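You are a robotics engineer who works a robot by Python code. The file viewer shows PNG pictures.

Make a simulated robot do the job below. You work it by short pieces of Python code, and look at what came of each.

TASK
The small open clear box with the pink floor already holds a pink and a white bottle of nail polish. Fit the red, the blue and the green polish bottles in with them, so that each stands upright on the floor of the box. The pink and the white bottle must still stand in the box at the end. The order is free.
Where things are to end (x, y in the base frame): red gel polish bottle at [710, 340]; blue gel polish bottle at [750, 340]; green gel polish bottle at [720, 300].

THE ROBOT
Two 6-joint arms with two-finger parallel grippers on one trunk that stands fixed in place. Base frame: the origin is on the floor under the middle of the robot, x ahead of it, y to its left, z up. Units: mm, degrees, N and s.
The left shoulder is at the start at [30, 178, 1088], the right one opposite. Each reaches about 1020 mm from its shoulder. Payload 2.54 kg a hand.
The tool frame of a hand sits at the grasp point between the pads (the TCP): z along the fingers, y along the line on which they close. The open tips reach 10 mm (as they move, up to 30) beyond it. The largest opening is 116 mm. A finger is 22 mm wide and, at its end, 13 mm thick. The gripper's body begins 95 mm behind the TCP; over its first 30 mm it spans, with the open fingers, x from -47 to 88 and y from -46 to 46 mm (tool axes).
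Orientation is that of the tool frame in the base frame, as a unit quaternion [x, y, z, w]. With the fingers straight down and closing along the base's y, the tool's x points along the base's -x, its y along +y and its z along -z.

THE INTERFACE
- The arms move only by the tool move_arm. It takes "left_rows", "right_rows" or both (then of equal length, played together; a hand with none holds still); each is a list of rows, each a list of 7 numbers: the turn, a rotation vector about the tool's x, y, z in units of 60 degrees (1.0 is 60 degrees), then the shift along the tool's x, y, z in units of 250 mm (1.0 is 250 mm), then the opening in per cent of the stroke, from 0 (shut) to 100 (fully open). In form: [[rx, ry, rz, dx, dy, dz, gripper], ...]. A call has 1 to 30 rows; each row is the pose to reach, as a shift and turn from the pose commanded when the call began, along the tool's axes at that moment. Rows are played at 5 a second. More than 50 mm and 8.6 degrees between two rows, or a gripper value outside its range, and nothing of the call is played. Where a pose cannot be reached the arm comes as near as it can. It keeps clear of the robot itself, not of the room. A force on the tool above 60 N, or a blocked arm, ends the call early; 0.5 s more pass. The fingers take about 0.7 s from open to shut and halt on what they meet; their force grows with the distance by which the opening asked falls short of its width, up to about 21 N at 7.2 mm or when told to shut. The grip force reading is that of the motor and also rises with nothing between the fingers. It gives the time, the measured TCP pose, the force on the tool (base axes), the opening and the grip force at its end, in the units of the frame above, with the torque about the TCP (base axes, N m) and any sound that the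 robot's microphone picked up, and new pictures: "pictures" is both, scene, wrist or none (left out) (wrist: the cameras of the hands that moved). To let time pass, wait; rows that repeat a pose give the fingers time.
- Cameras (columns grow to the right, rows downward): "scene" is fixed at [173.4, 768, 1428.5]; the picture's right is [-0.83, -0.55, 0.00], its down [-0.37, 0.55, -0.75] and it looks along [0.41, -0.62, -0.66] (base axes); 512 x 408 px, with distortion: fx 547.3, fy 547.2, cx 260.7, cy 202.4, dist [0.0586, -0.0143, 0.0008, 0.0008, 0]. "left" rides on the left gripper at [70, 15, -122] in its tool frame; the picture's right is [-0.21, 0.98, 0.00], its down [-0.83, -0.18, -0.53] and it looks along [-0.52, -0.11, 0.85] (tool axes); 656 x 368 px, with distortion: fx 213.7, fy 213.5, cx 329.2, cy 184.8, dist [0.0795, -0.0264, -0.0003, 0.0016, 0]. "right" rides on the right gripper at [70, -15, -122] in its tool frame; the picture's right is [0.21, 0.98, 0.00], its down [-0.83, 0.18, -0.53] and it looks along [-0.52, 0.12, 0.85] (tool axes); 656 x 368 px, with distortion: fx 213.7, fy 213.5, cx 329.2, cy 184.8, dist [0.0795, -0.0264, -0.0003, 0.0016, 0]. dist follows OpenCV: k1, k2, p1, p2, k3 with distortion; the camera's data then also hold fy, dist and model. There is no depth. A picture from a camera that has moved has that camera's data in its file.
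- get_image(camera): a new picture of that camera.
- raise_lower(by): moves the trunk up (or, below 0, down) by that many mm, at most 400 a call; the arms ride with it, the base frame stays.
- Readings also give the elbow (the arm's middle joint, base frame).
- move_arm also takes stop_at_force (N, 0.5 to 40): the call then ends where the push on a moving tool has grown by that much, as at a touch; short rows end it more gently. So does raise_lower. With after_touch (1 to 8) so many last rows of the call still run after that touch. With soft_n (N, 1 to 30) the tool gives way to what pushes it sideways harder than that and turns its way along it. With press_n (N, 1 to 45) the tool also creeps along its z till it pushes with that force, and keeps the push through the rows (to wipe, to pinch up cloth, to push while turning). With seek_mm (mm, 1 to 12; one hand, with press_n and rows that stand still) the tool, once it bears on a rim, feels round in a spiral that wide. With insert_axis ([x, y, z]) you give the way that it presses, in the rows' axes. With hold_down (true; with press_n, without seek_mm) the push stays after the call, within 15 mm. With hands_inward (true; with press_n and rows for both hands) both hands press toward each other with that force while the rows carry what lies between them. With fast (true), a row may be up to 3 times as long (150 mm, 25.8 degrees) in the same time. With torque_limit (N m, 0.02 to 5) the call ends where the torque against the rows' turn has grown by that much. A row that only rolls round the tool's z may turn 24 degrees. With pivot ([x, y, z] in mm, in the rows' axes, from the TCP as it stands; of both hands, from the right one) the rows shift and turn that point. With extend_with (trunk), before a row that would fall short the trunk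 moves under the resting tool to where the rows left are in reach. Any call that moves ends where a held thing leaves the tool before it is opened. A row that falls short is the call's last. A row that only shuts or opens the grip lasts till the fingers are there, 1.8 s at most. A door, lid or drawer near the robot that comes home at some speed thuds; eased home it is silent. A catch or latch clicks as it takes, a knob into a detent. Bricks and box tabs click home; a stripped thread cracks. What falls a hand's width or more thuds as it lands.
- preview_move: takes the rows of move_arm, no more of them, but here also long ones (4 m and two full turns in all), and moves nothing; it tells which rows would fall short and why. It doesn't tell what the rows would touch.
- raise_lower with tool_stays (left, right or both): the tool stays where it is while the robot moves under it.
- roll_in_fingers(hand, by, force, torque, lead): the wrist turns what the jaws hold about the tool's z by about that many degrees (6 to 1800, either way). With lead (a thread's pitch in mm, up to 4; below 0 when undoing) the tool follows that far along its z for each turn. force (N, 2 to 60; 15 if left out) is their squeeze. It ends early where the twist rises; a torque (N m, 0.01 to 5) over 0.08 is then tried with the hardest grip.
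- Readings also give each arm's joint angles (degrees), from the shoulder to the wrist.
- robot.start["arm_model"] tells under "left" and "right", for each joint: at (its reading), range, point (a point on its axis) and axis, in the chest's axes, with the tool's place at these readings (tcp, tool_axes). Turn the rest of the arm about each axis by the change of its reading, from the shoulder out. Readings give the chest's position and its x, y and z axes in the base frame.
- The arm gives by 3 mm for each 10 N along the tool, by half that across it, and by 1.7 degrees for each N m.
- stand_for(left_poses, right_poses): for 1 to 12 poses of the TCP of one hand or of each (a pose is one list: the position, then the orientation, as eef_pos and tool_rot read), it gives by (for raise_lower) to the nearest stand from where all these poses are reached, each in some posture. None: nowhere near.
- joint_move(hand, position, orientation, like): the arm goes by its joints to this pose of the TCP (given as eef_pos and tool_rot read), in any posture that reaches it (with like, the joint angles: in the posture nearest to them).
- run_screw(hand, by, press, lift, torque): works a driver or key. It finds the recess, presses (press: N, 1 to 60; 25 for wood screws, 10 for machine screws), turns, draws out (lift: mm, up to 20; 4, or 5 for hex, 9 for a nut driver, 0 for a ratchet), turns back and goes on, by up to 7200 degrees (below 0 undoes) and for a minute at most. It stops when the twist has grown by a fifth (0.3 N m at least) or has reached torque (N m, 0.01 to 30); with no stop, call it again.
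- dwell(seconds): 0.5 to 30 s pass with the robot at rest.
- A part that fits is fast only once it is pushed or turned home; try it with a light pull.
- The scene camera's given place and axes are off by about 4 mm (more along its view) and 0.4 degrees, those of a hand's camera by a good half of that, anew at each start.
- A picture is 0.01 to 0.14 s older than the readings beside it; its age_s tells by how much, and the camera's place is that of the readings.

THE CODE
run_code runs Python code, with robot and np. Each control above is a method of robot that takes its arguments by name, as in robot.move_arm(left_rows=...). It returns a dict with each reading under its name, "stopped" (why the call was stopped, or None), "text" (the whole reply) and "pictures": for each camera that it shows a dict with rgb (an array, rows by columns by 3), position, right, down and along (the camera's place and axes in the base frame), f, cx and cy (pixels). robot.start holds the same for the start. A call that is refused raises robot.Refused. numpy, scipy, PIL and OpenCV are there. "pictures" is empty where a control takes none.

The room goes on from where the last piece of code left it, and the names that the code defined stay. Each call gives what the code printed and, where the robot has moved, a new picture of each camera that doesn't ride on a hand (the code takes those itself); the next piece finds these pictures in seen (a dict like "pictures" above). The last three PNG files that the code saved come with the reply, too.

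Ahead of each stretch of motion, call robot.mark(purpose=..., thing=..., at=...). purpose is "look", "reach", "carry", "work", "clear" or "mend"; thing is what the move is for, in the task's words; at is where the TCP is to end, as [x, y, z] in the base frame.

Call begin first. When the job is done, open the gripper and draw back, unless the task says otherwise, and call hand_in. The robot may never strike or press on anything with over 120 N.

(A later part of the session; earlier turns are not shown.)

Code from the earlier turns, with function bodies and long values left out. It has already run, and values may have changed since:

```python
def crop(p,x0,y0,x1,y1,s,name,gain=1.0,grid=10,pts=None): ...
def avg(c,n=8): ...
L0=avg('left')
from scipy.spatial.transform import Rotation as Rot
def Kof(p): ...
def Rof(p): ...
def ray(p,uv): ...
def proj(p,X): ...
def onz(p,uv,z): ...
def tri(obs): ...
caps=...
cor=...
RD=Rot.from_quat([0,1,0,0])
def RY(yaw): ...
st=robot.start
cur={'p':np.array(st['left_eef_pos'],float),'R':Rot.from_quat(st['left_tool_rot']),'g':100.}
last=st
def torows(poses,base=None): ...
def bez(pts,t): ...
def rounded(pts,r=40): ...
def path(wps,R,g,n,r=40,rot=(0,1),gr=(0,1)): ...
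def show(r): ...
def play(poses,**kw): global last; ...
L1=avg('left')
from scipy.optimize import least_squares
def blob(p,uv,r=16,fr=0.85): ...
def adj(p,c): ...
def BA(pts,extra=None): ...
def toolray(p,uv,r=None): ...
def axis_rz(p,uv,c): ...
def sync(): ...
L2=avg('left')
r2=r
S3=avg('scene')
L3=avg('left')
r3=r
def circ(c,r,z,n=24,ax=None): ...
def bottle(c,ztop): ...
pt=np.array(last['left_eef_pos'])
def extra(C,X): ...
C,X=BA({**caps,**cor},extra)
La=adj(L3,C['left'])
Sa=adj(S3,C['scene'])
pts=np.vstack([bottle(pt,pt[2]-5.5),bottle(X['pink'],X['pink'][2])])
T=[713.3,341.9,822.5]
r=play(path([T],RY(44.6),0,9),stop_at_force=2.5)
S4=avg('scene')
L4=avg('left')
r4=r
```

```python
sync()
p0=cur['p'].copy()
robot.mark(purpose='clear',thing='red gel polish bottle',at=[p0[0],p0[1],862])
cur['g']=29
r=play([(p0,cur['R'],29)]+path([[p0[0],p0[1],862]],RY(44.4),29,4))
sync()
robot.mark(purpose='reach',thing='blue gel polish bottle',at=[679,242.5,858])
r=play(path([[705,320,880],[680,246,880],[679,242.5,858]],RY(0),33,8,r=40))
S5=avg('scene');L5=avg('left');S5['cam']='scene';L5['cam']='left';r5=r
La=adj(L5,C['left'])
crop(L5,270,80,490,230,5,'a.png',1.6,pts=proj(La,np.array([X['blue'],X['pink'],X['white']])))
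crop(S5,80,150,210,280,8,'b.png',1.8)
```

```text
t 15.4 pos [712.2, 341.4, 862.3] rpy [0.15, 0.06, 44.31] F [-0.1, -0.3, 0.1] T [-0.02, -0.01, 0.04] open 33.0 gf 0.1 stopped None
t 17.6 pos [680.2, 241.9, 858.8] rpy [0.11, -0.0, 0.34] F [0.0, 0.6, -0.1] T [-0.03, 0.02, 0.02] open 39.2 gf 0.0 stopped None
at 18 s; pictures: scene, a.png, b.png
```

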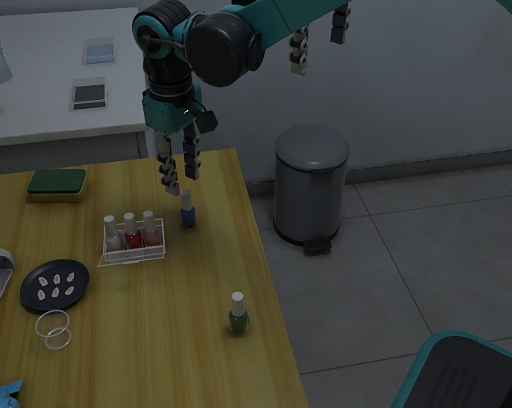

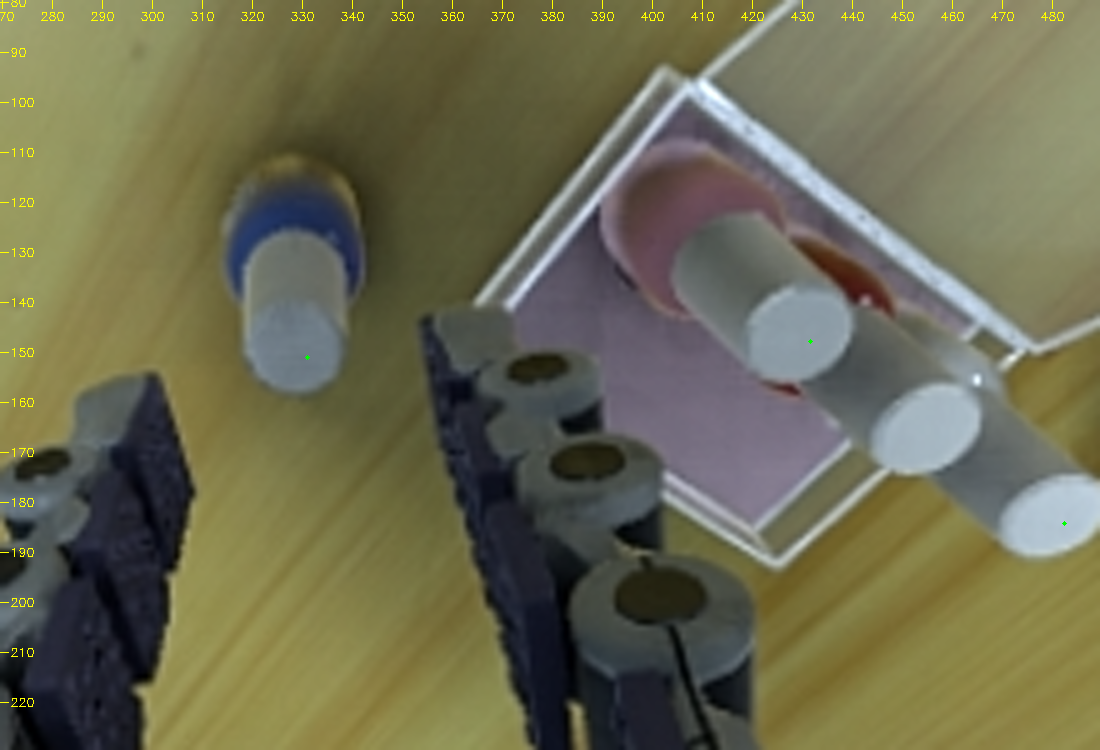

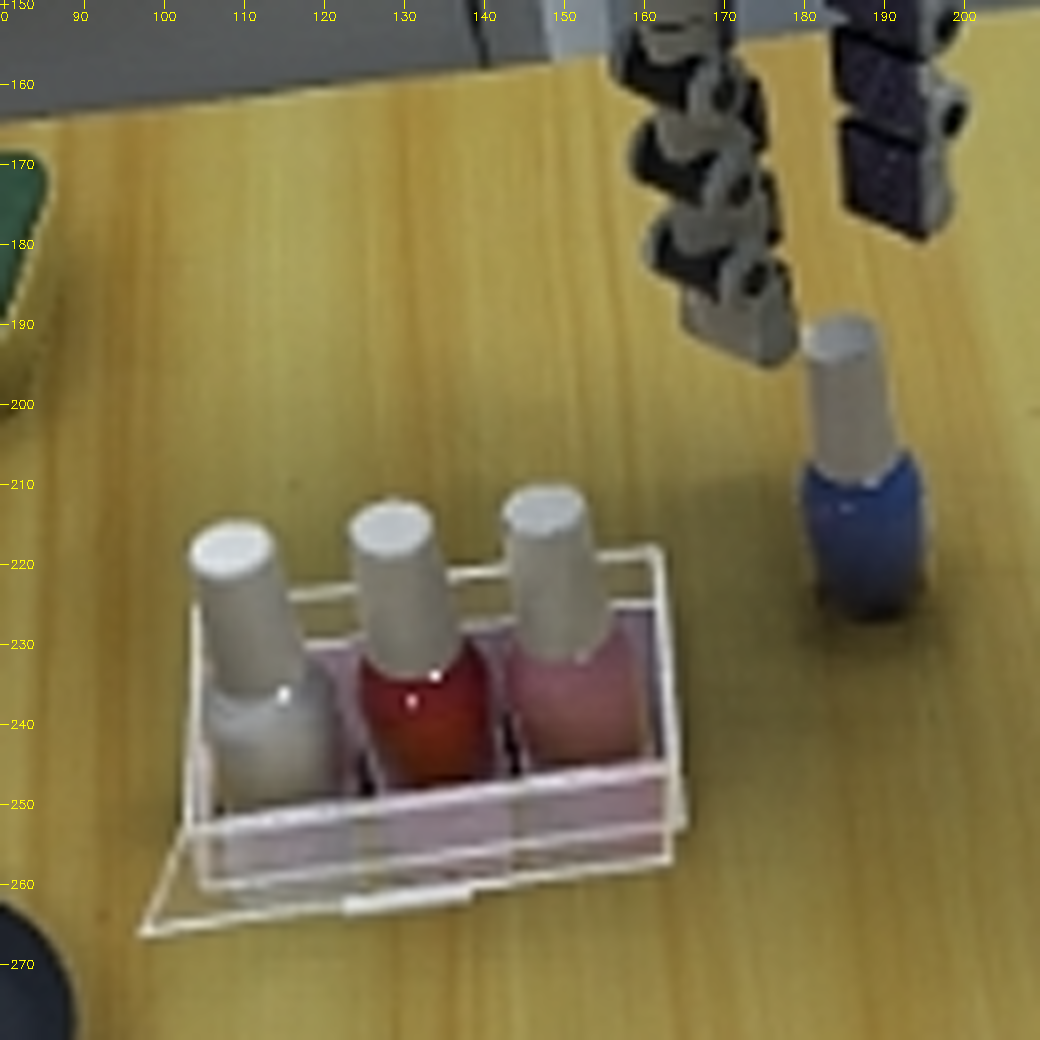

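```python
caps['blue'].append((L5,np.array([328.5,148.7]))); caps['pink'].append((L5,np.array([429.6,146.0]))); caps['white'].append((L5,np.array([480.5,182.6])))
caps['pink'].append((L4,np.array([321.2,132.0])))
caps['red2']=[(L5,np.array([454.8,165.2])),(S5,blob(S5,(128.4,215.5),r=9))]
cor['rim near -y'].append((L4,(258,99.3)));cor['rim near +y'].append((L4,(341,79.5)))
cor['rim far -y']=[(L1,(163.7,260.2)),(L5,(425,192.3))]
cor['rim near +y'].append((L5,(408,97.5)));cor['rim far +y'].append((L5,(474,150)))
for p,rr in [(L0,st),(L2,r2),(L3,r3),(L4,r4),(L5,r5)]: p['tcp']=np.array(rr['left_eef_pos'])
L1['tcp']=np.array([467.5,453.5,867.1])
def adj2(p,C,E):
    q=adj(p,C[p['cam']]); e=E.get(id(p))
    if e is None: return q
    Q=Rot.from_rotvec(e[3:],degrees=True)
    q['position']=p['tcp']+Q.apply(q['position']-p['tcp'])+e[:3]
    for k in ('right','down','along'): q[k]=Q.apply(q[k])
    return q
def BA2(pts):
    names=list(pts); X0=np.array([tri(pts[k])[0] for k in names]); cams=['scene','left','right']
    ids=list(dict.fromkeys(id(p) for k in names for p,uv in pts[k] if p['cam']=='left')); ne=6*len(ids)
    def un(x): return dict(zip(cams,x[:18].reshape(3,6))),dict(zip(ids,x[18:18+ne].reshape(-1,6))),dict(zip(names,x[18+ne:].reshape(-1,3)))
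    def f(x):
        C,E,X=un(x); res=[]
        res+=list(C['scene']/[2.5,2.5,5,.3,.3,.3])+list(C['left']/[1.4,1.4,2.5,.17,.17,.17])+list(C['right']/[1.4,1.4,2.5,.25,.25,.25])
        for e in E.values(): res+=list(e/[.5,.5,.5,.12,.12,.15])
        ca={}
        for k in names:
            for p,uv in pts[k]:
                if id(p) not in ca: ca[id(p)]=adj2(p,C,E)
                res+=list((proj(ca[id(p)],X[k])[0]-uv)/(0.3 if k in caps else 0.6))
        res+=[(X['red'][2]-X['green'][2])/.2,(X['red'][2]-X['blue'][2])/.2,(X['pink'][2]-X['white'][2])/.2]
        return np.array(res+extra(C,X))
    s=least_squares(f,np.r_[np.zeros(18+ne),X0.ravel()]); C,E,X=un(s.x)
    print('cost',s.cost,len(s.fun))
    for k in C: print(k,np.round(C[k],2).tolist())
    for e in E.values(): print(np.round(e,2).tolist())
    for k in X: print(k,X[k],[np.round(proj(adj2(p,C,E),X[k])[0]-uv,1).tolist() for p,uv in pts[k]])
    return C,E,X
C,E,X=BA2({**caps,**cor})
print(E[id(L5)], onz(adj(L5,C['left']),(328.5,148.7),X['blue'][2]))
o,d=toolray(adj(L2,C['left']),(330.5,175.3),r2); print('red cap in tool',o+d*(5.5-o[2])/d[2])
```

```text
cost 15.56364790931577 162
scene [-0.93, 0.08, 4.95, 0.08, -0.2, -0.07]
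left [-1.85, -0.08, -2.17, -0.07, -0.17, -0.02]
right [-0.23, 0.46, -0.53, 0.05, 0.11, -0.21]
[0.0, 0.01, -0.1, 0.02, -0.02, 0.03]
[-0.31, 0.18, -0.12, 0.09, 0.04, -0.02]
[-0.69, -0.34, -0.04, -0.07, 0.06, 0.03]
[0.65, 0.33, 0.27, 0.0, -0.02, 0.05]
[0.25, -0.15, -0.02, 0.03, 0.01, -0.01]
blue [677.2 241.6 814.8] [[0.2, -0.1], [0.2, -0.3], [-0.1, -0.2], [0.1, -0.1], [0.2, 0.3]]
pink [690.3 320.5 818.4] [[0.1, 0.1], [0.0, 0.2], [0.1, -0.0], [0.1, 0.0], [-0.0, -0.1], [-0.2, -0.0]]
white [734.4 363.6 818.3] [[0.0, 0.1], [-0.1, 0.1], [-0.0, 0.1], [0.0, -0.0]]
green [472.8 375.9 814.7] [[-0.2, -0.1], [0.2, -0.1], [0.1, -0.1], [-0.1, -0.1]]
red [465.7 453.6 814.8] [[-0.0, -0.0], [-0.2, -0.1], [-0.0, 0.1], [0.1, 0.0]]
red2 [712.5 341.2 818.1] [[0.0, 0.1], [0.1, 0.1]]
rim near -y [712.3 272.1 757.8] [[-0.2, 0.1], [0.2, 0.3], [0.0, -0.0], [-0.4, 0.1], [0.2, -0.2]]
rim near +y [664.3 321.5 759.5] [[-0.0, -0.1], [0.0, 0.3], [0.3, 0.4], [-0.5, -0.4], [0.3, 0.3], [-0.3, -0.3]]
rim far +y [735.  389.8 759.5] [[0.1, 0.1], [0.1, -0.1], [-0.1, -0.3], [0.2, 0.2]]
bot near +y [664.9 321.2 741.7] [[0.0, -0.1], [-0.1, -0.0], [0.1, -0.0]]
lid far [692.2 434.  796.1] [[-0.3, 0.1], [-0.2, 0.0], [-0.3, 0.2], [-0.1, -0.0], [0.3, -0.2]]
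lid near [621.9 365.2 795.8] [[-0.1, 0.0], [-0.2, 0.2], [-0.1, -0.0], [0.2, 0.2], [-0.0, -0.2]]
rim far -y [781.1 340.9 758.7] [[0.1, 0.3], [-0.2, -0.2]]
[ 0.7  0.3  0.3  0.  -0.   0. ] [676.1 241.2 814.8]
red cap in tool [0.9 0.9 5.5]
at 18 s; pictures: none, as the robot has not moved
```

```python
sync()
G=[676.7,241.3,819.5]
robot.mark(purpose='reach',thing='blue gel polish bottle',at=G)
ps=path([G],RY(0),29,5)
ps+=[(G,RY(0),22),(G,RY(0),0)]
r=play(ps)
S6=avg('scene');L6=avg('left');S6['cam']='scene';L6['cam']='left';r6=r
crop(L6,250,90,410,250,6,'a.png',1.6)
crop(S6,90,150,220,280,8,'b.png',1.8)
```

```text
t 19.7 pos [676.4, 242.4, 820.2] rpy [0.12, -0.34, -0.23] F [0.8, 0.4, 2.3] T [-0.02, -0.02, -0.04] open 18.0 gf 20.3 stopped None
at 20 s; pictures: scene, a.png, b.png
```

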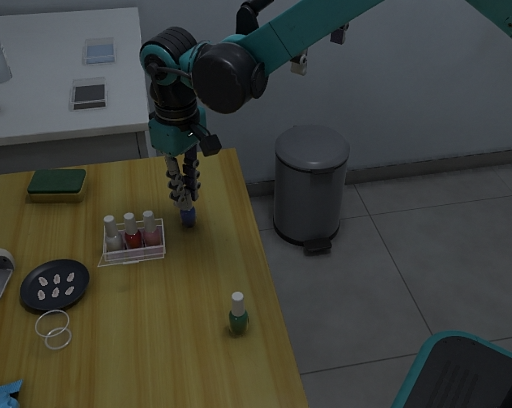

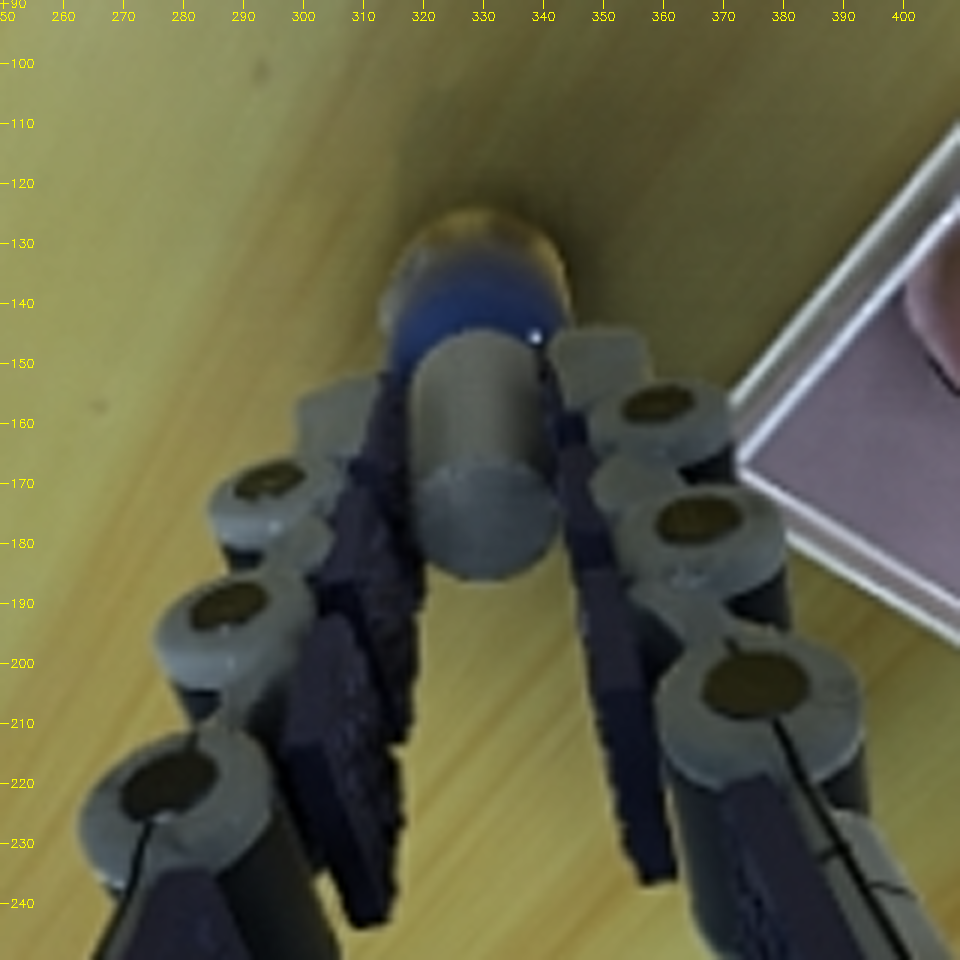

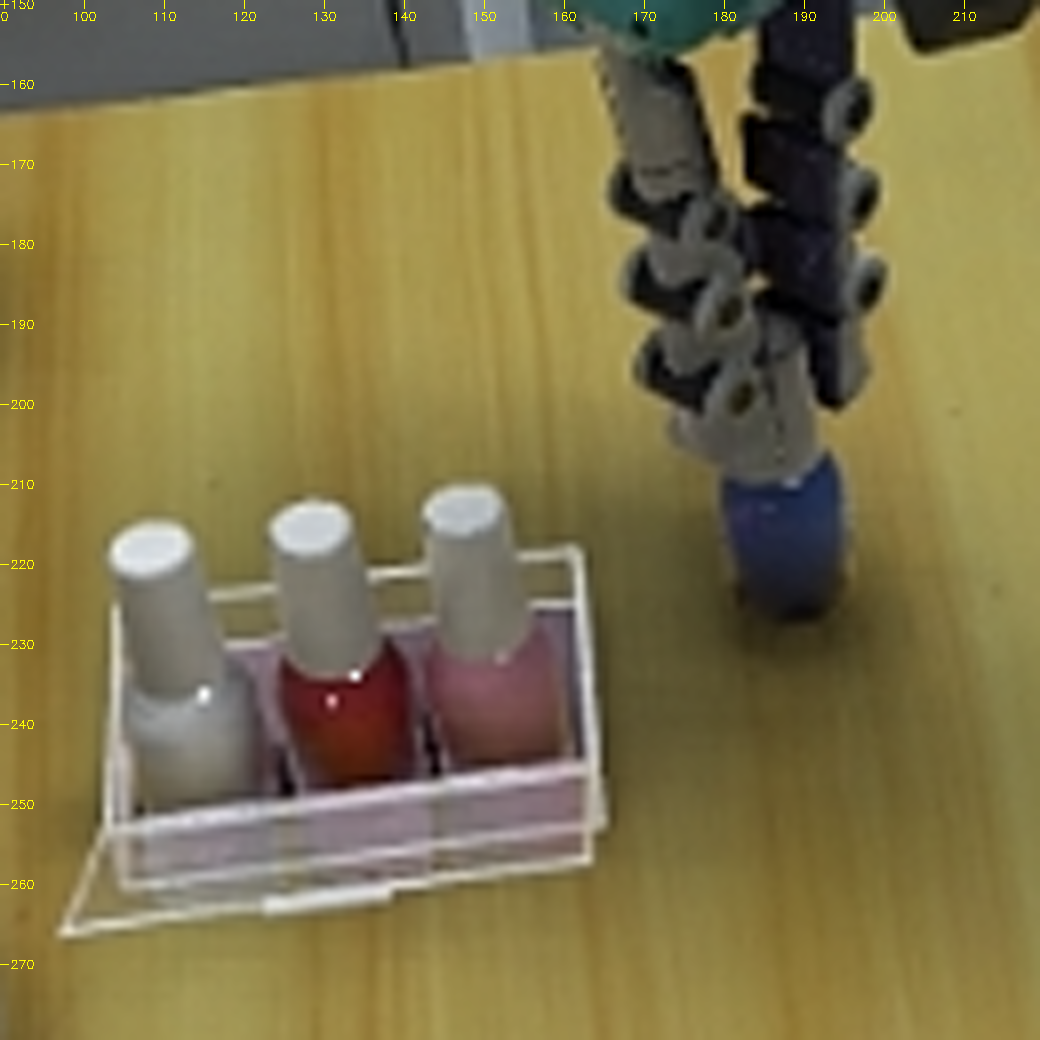

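```python
T=[750.3,336,875]
robot.mark(purpose='carry',thing='blue gel polish bottle',at=T)
r=play(path([[677,241.5,895],[750,329,900],T],RY(-45.5),0,11,r=45))
S7=avg('scene');L7=avg('left');S7['cam']='scene';L7['cam']='left';r7=r;L7['tcp']=np.array(r['left_eef_pos'])
La=adj(L7,C['left'])
crop(L7,240,50,420,210,6,'a.png',1.6,pts=proj(La,np.array([X[k] for k in ['pink','white','red2','rim near -y','rim near +y','rim far +y','rim far -y']])))
crop(S7,80,150,210,280,8,'b.png',1.8)
print(r['left_joint angles'])
```

```text
t 22.4 pos [751.0, 338.8, 874.1] rpy [0.11, 0.04, -45.43] F [0.0, -0.9, -1.0] T [0.03, -0.03, 0.02] open 18.0 gf 21.1 stopped None
[12.5, 66.5, 0.0, 108.9, 0.0, 89.7, -57.9]
at 22 s; pictures: scene, a.png, b.png
```

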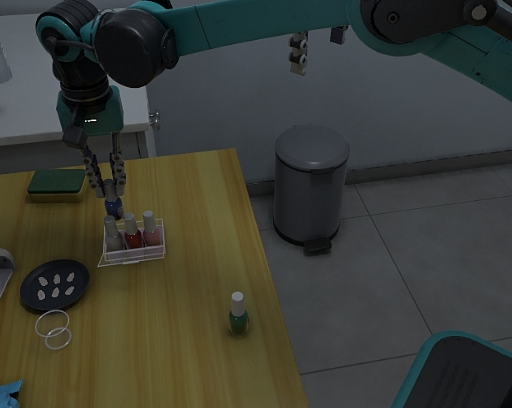

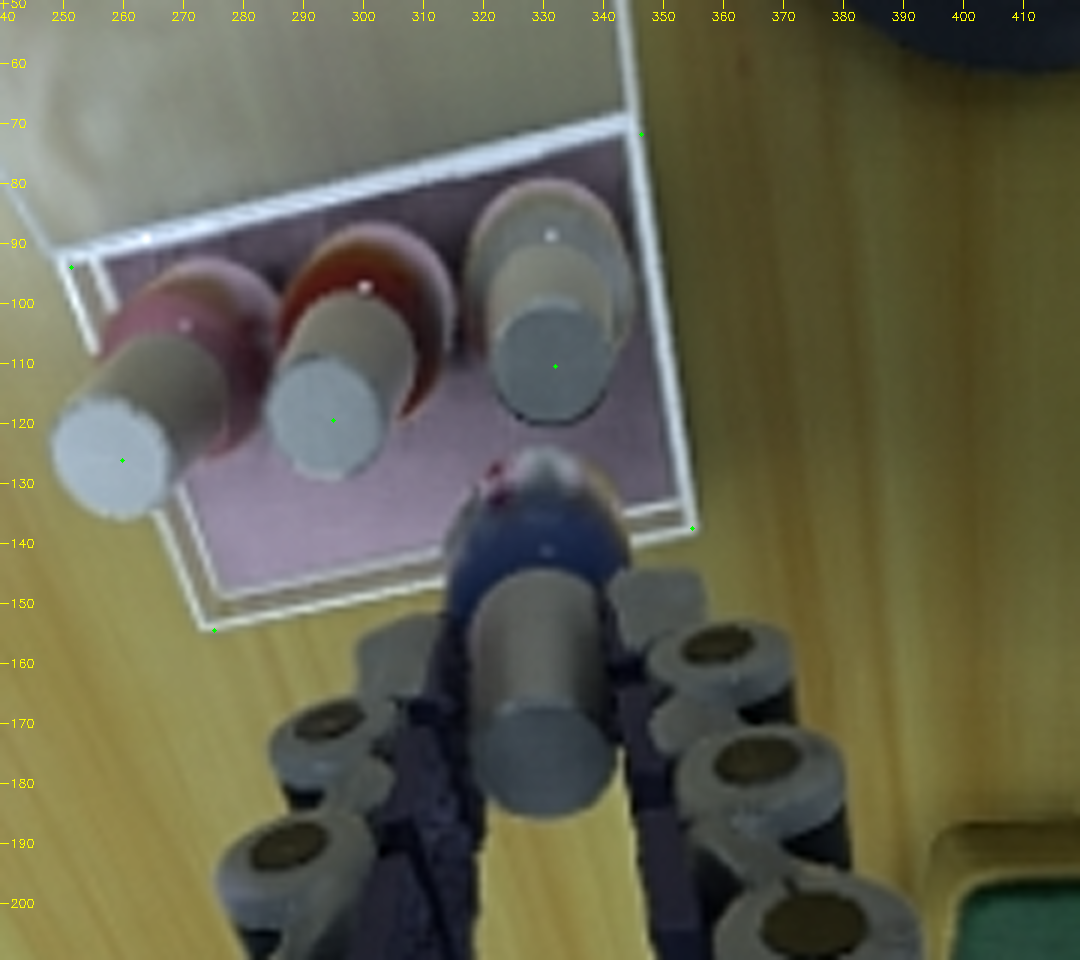

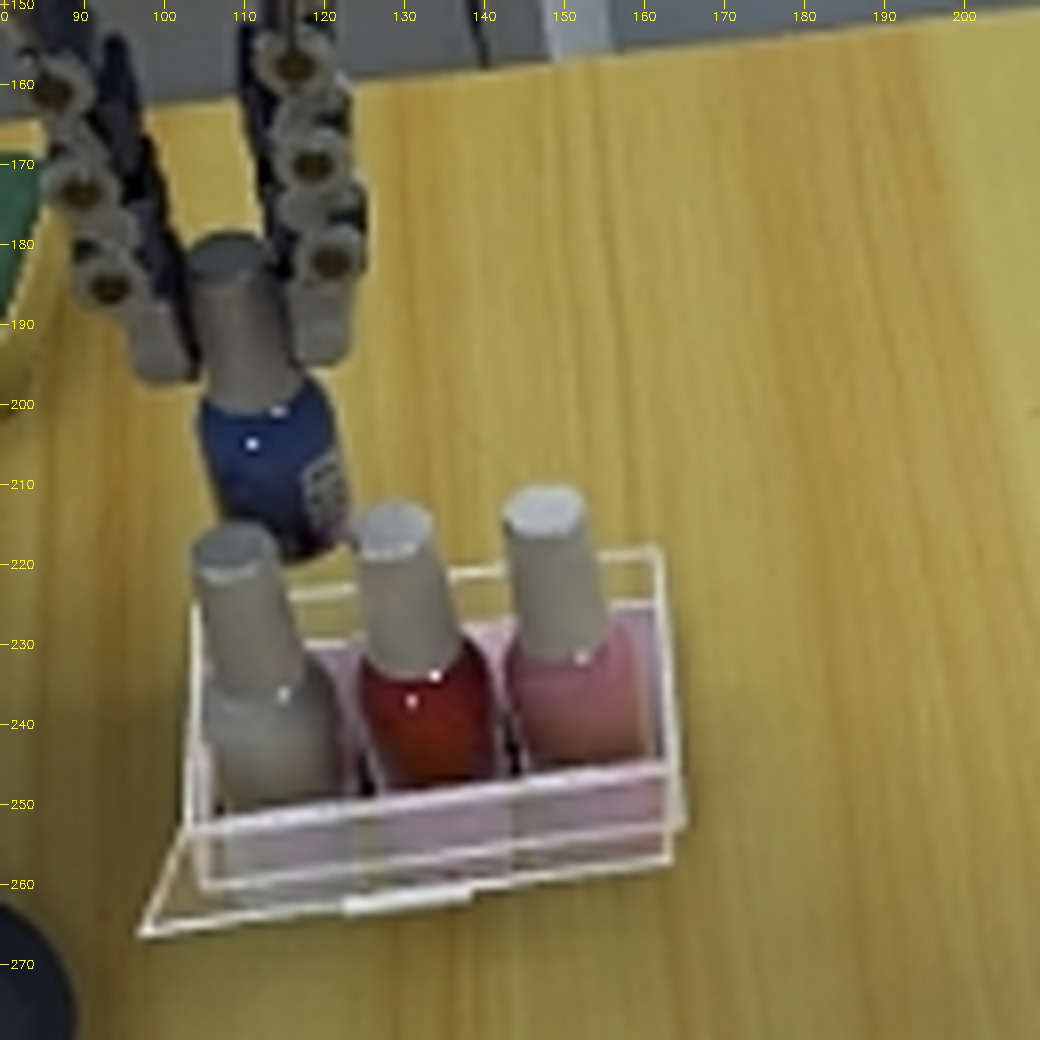

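```python
W=onz(La,(331.3,110.3),818.3);Rr=onz(La,(293.7,119.2),818.3);Pk=onz(La,(258,125.6),818.3)
B_=onz(La,(273.6,154.3),758.5);D_=onz(La,(355,137.6),758.5);A_=onz(La,(249.7,93),759);C_=onz(La,(344.7,71),759)
print(W,Rr,Pk,A_,B_,C_,D_)
u=(D_-B_)[:2];u/=np.linalg.norm(u);v=np.array([u[1],-u[0]])
uv=lambda q:np.array([(q[:2]-A_[:2])@u,(q[:2]-A_[:2])@v])
bt=onz(La,(330.2,175.5),874.1-5.4)
print('white',uv(W),'red',uv(Rr),'pink',uv(Pk),'B',uv(B_),'D',uv(D_),'blue cap',uv(bt),'tcp',uv(np.array(r['left_eef_pos'])),u)
```

```text
[733.8 363.4 818.3] [711.3 340.9 818.3] [688.8 320.1 818.3] [662.4 321.3 759. ] [710.5 271.7 758.5] [733.2 389.6 759. ] [781.3 341.  758.5]
white [80.4 19.9] red [48.6 20.2] pink [18.  19.3] B [-0.4 69.1] D [98.7 69.1] blue cap [72.6 50.6] tcp [75.5 49.5] [0.7 0.7]
at 22 s; pictures: none, as the robot has not moved
```

```python
q=robot.get_image(camera='left'); print(q['text']); print(q['pictures']['left']['position'],L7['position'])
def tcp_from_cam(p):
    M=Rof(L0)@Rot.from_quat(st['left_tool_rot']).as_matrix()   # camera axes in tool
    off=Rot.from_quat(st['left_tool_rot']).inv().apply(L0['position']-np.array(st['left_eef_pos']))
    R=Rot.from_matrix(Rof(p).T@M)
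    return p['position']-R.apply(off),R
for p,rr in [(L2,r2),(L3,r3),(L4,r4),(L5,r5),(L6,r6),(L7,r7)]:
    a,R=tcp_from_cam(p); print(a,rr['left_eef_pos'],np.round((R*RD.inv()).as_euler('xyz',degrees=True),2).tolist())
```

```text
taken
[711.9 397.6 995.8] [711.9 397.6 995.8]
[463.4 454.2 818.4] [465.8, 454.2, 819.9] [-0.11, 0.21, 43.41]
[712.1 341.3 904.8] [713.1, 341.5, 905.0] [-0.26, 0.02, 44.42]
[710.9 341.3 823.5] [713.3, 342.6, 822.2] [0.15, 0.15, 44.35]
[678.5 242.7 857.9] [680.2, 241.9, 858.8] [-0.03, 0.19, 0.33]
[675.1 243.4 820. ] [676.4, 242.4, 820.2] [0.13, -0.12, -0.18]
[749.1 338.6 875.1] [751.0, 338.8, 874.1] [-0.1, 0.09, -45.5]
at 22 s; pictures: none, as the robot has not moved
```

```python
T=[750.0,336.3,821.5]
robot.mark(purpose='carry',thing='blue gel polish bottle',at=T)
r=play(path([T],RY(-45.5),0,11),stop_at_force=2.5)
S8=avg('scene');L8=avg('left');S8['cam']='scene';L8['cam']='left';r8=r
crop(L8,210,50,410,220,6,'a.png',1.6)
crop(S8,80,170,210,280,8,'b.png',1.8)
```

```text
t 25.6 pos [749.4, 336.9, 821.7] rpy [0.04, -0.11, -45.43] F [0.6, -0.6, 0.2] T [-0.02, 0.02, 0.02] open 18.0 gf 20.4 stopped stopped in row 11 (left hand): the force on the tool changed by as much as was asked; the commanded pose now lies on the row's line, as far along as the tool got
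at 26 s; pictures: scene, a.png, b.png
```

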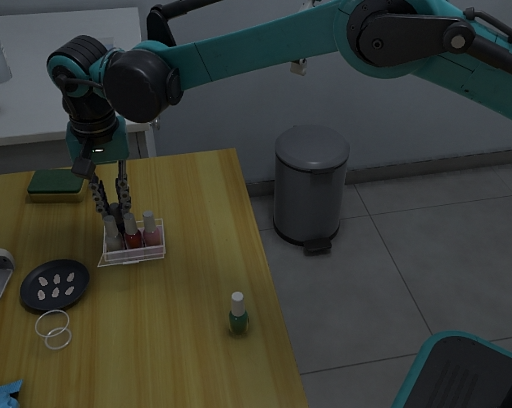

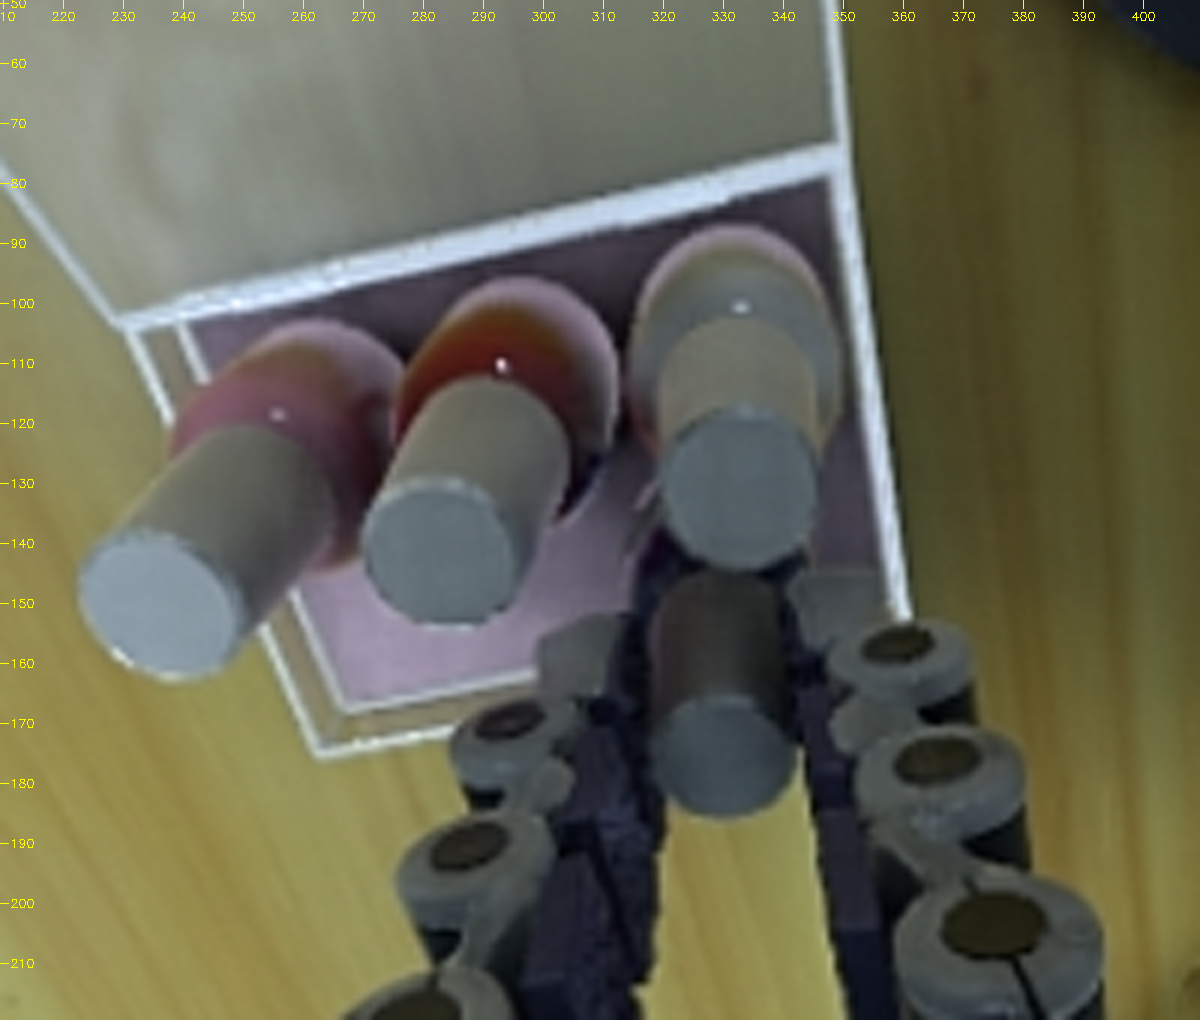

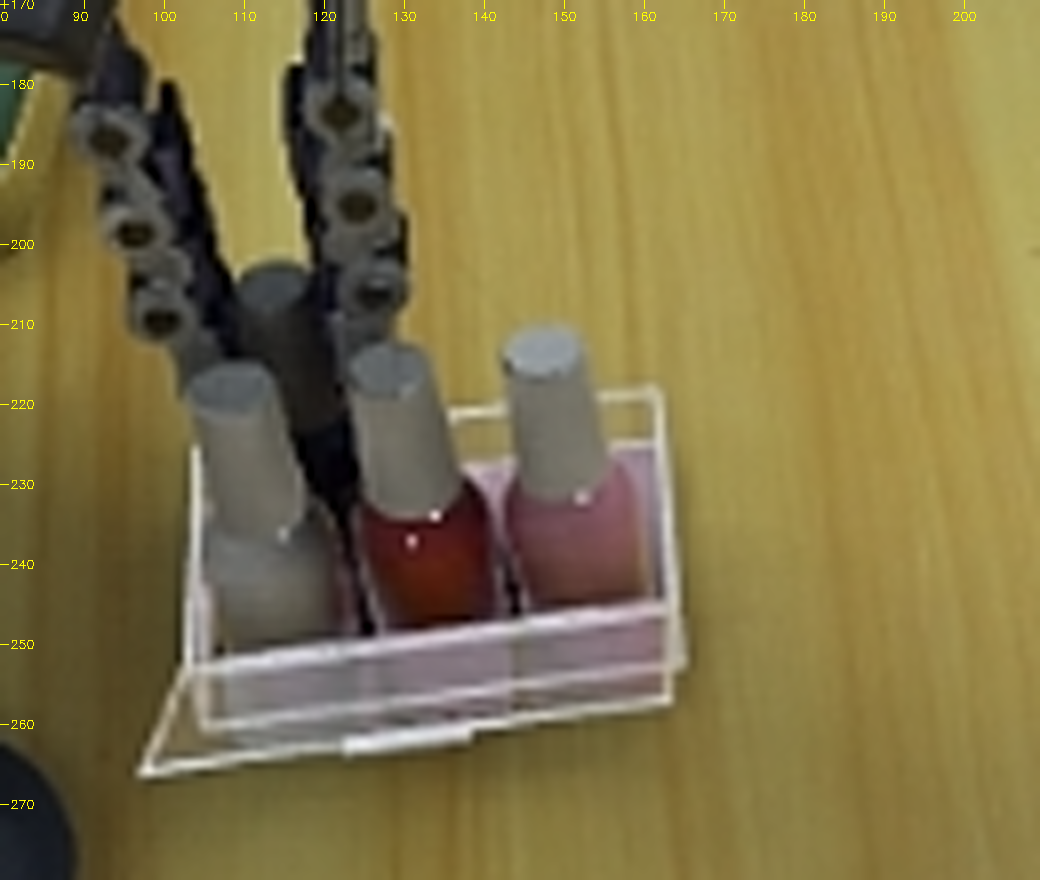

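```python
cur.update(p=np.array([750.0,336.6,822.0]),R=RY(-45.5))
p0=cur['p'].copy()
robot.mark(purpose='clear',thing='blue gel polish bottle',at=[p0[0],p0[1],862])
cur['g']=27
r=play([(p0,cur['R'],27)]+path([[p0[0],p0[1],862]],RY(-45.5),27,4))
robot.mark(purpose='reach',thing='green gel polish bottle',at=[472.8,375.9,858])
r=play(path([[725,340,888],[480,375,890],[472.8,375.9,858]],RY(-45.5),33,11,r=45))
S9=avg('scene');L9=avg('left');S9['cam']='scene';L9['cam']='left';r9=r
La=adj(L9,C['left'])
crop(L9,270,90,400,200,8,'a.png',1.6,pts=proj(La,np.array([X['green']])))
crop(S9,80,150,290,380,4,'b.png',1.8)
```

```text
t 27.5 pos [749.8, 337.3, 862.0] rpy [0.04, -0.11, -45.43] F [0.4, -0.7, 0.4] T [-0.02, 0.01, 0.01] open 30.7 gf 0.1 stopped None
t 30.1 pos [472.7, 377.8, 858.5] rpy [0.24, -0.27, -45.28] F [-0.1, 0.2, -2.2] T [-0.01, 0.01, 0.01] open 36.7 gf 0.0 stopped None
at 30 s; pictures: scene, a.png, b.png
```

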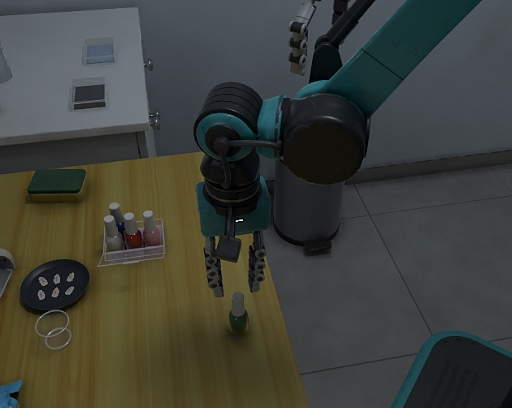

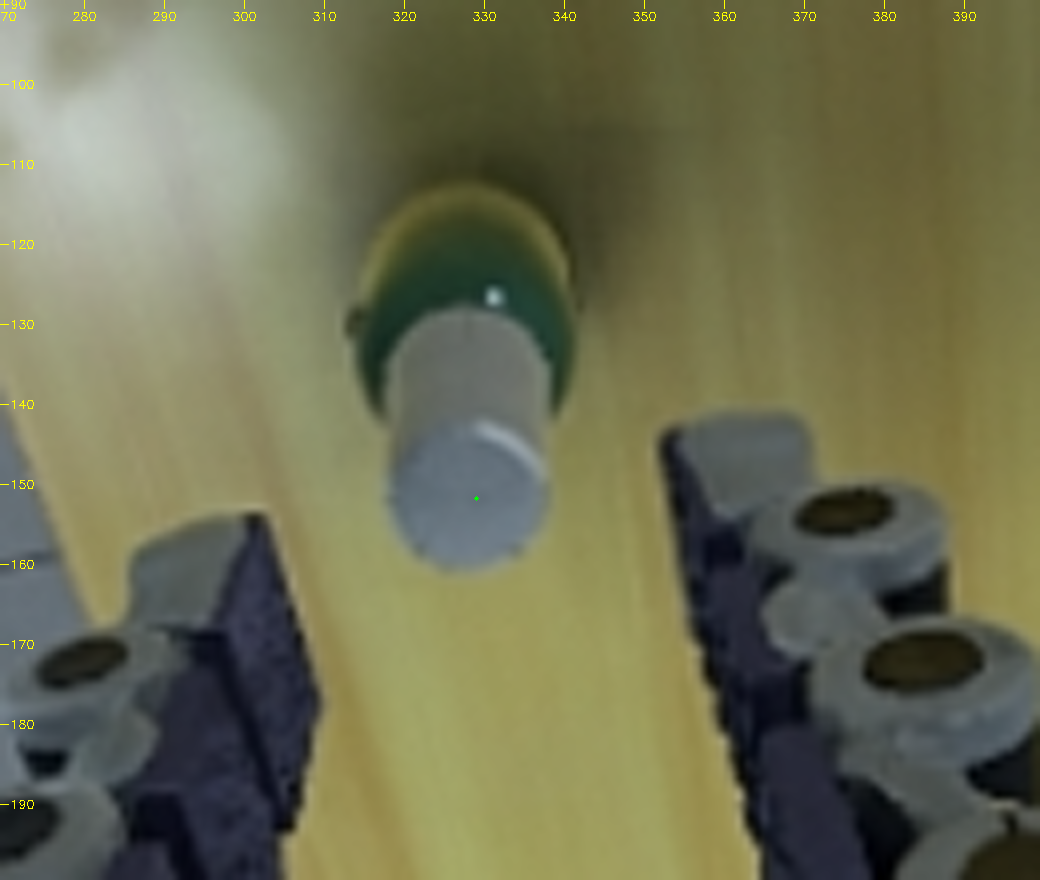

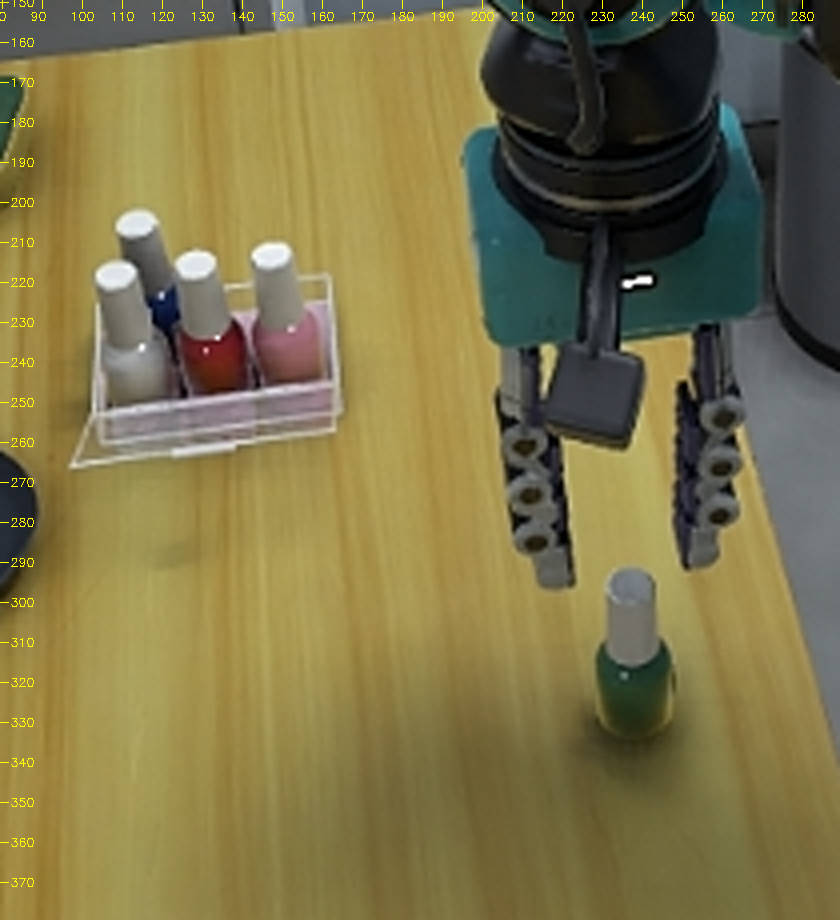

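```python
Mt=Rof(L0)@Rot.from_quat(st['left_tool_rot']).as_matrix()
Lt=dict(L0); Lt['position']=np.array([70,15,-122.]); Lt['right'],Lt['down'],Lt['along']=Mt; Lt=adj(Lt,C['left'])
ref=onz(Lt,(330.3,175.4),5.0); now=onz(Lt,(328,151.7),43.6)
print(ref,now)
d=cur['R'].apply([now[0]-ref[0],now[1]-ref[1],0]); print(d)
assert np.linalg.norm(d)<4
cur['p']=np.array([472.8,375.9,858.3])-d*[1,1,0]
G=[472.8,375.9,821]
robot.mark(purpose='reach',thing='green gel polish bottle',at=G)
ps=path([G],RY(-45.5),29,5)
ps+=[(G,RY(-45.5),22),(G,RY(-45.5),0)]
r=play(ps)
S10=avg('scene');L10=avg('left');r10=r
crop(L10,250,90,410,250,6,'a.png',1.6)
crop(S10,190,250,290,360,8,'b.png',1.8)
```

```text
[-0.6 -0.9  5. ] [ 0.6 -2.3 43.6]
[-1.8 -0.1  0. ]
t 32.3 pos [471.2, 376.7, 821.8] rpy [-0.02, -0.26, -45.39] F [0.1, -0.5, -0.4] T [0.01, 0.01, -0.01] open 17.6 gf 21.1 stopped None
at 32 s; pictures: scene, a.png, b.png
```

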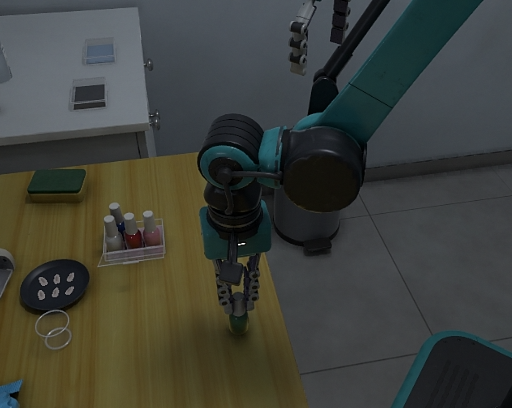

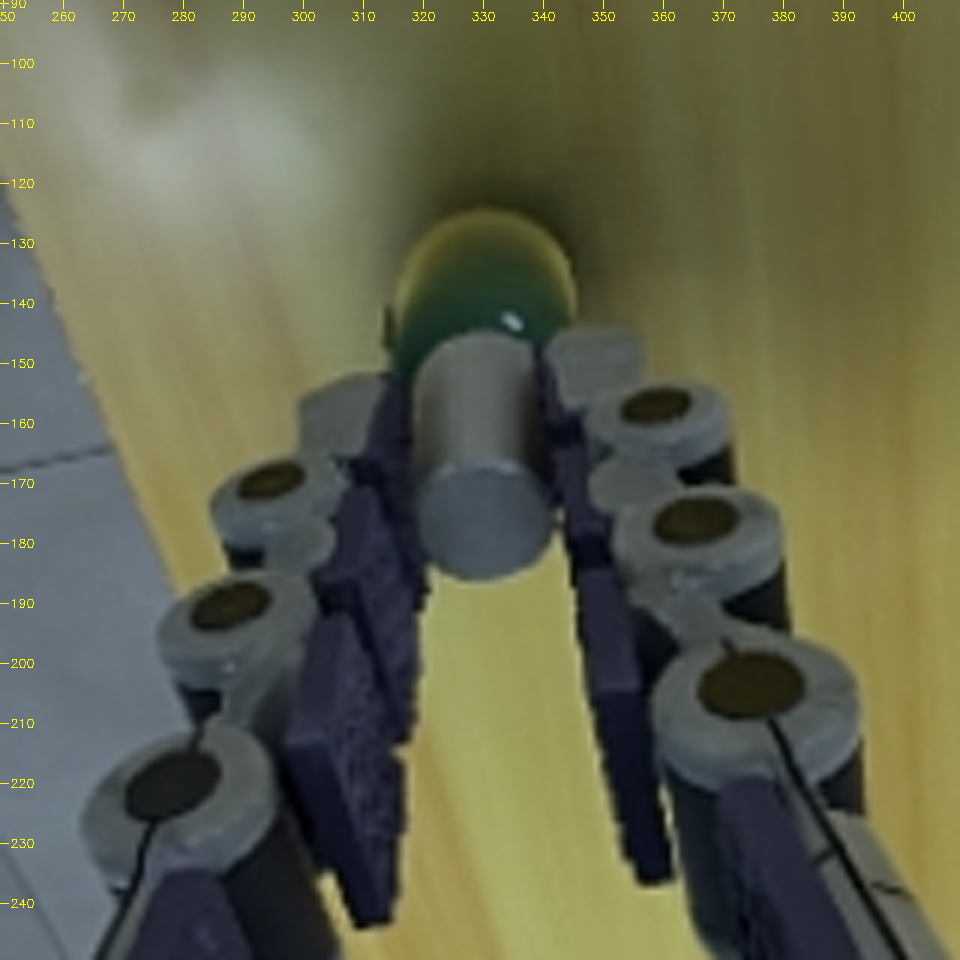

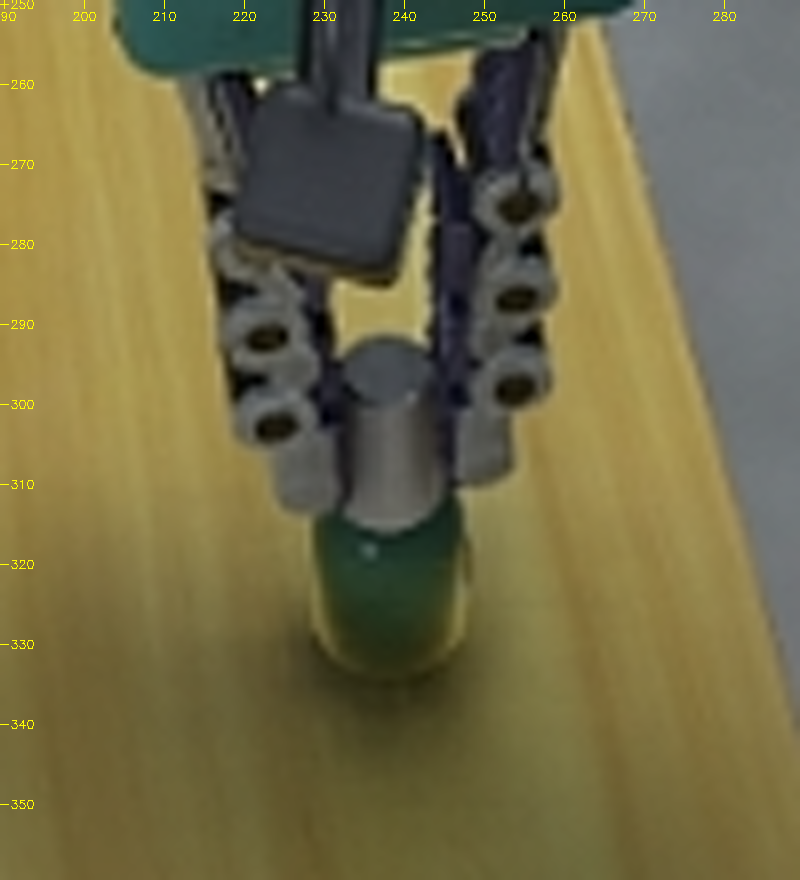

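```python
T=[717.4,301.4,877]
robot.mark(purpose='carry',thing='green gel polish bottle',at=T)
r=play(path([[473.5,375.5,905],[714,294,920],T],RY(-45.5),0,15,r=45))
S11=avg('scene');L11=avg('left');r11=r
La=adj(L11,C['left'])
crop(L11,280,45,440,195,7,'a.png',1.6,pts=proj(La,np.array([X[k] for k in ['pink','white','red2','rim near -y','rim near +y','rim far +y','rim far -y']])))
crop(S11,80,150,210,280,8,'b.png',1.8)
```

```text
t 35.8 pos [716.1, 301.1, 877.6] rpy [-0.02, -0.26, -45.39] F [0.3, -0.1, -0.5] T [0.0, 0.03, -0.04] open 17.6 gf 20.8 stopped None
at 36 s; pictures: scene, a.png, b.png
```

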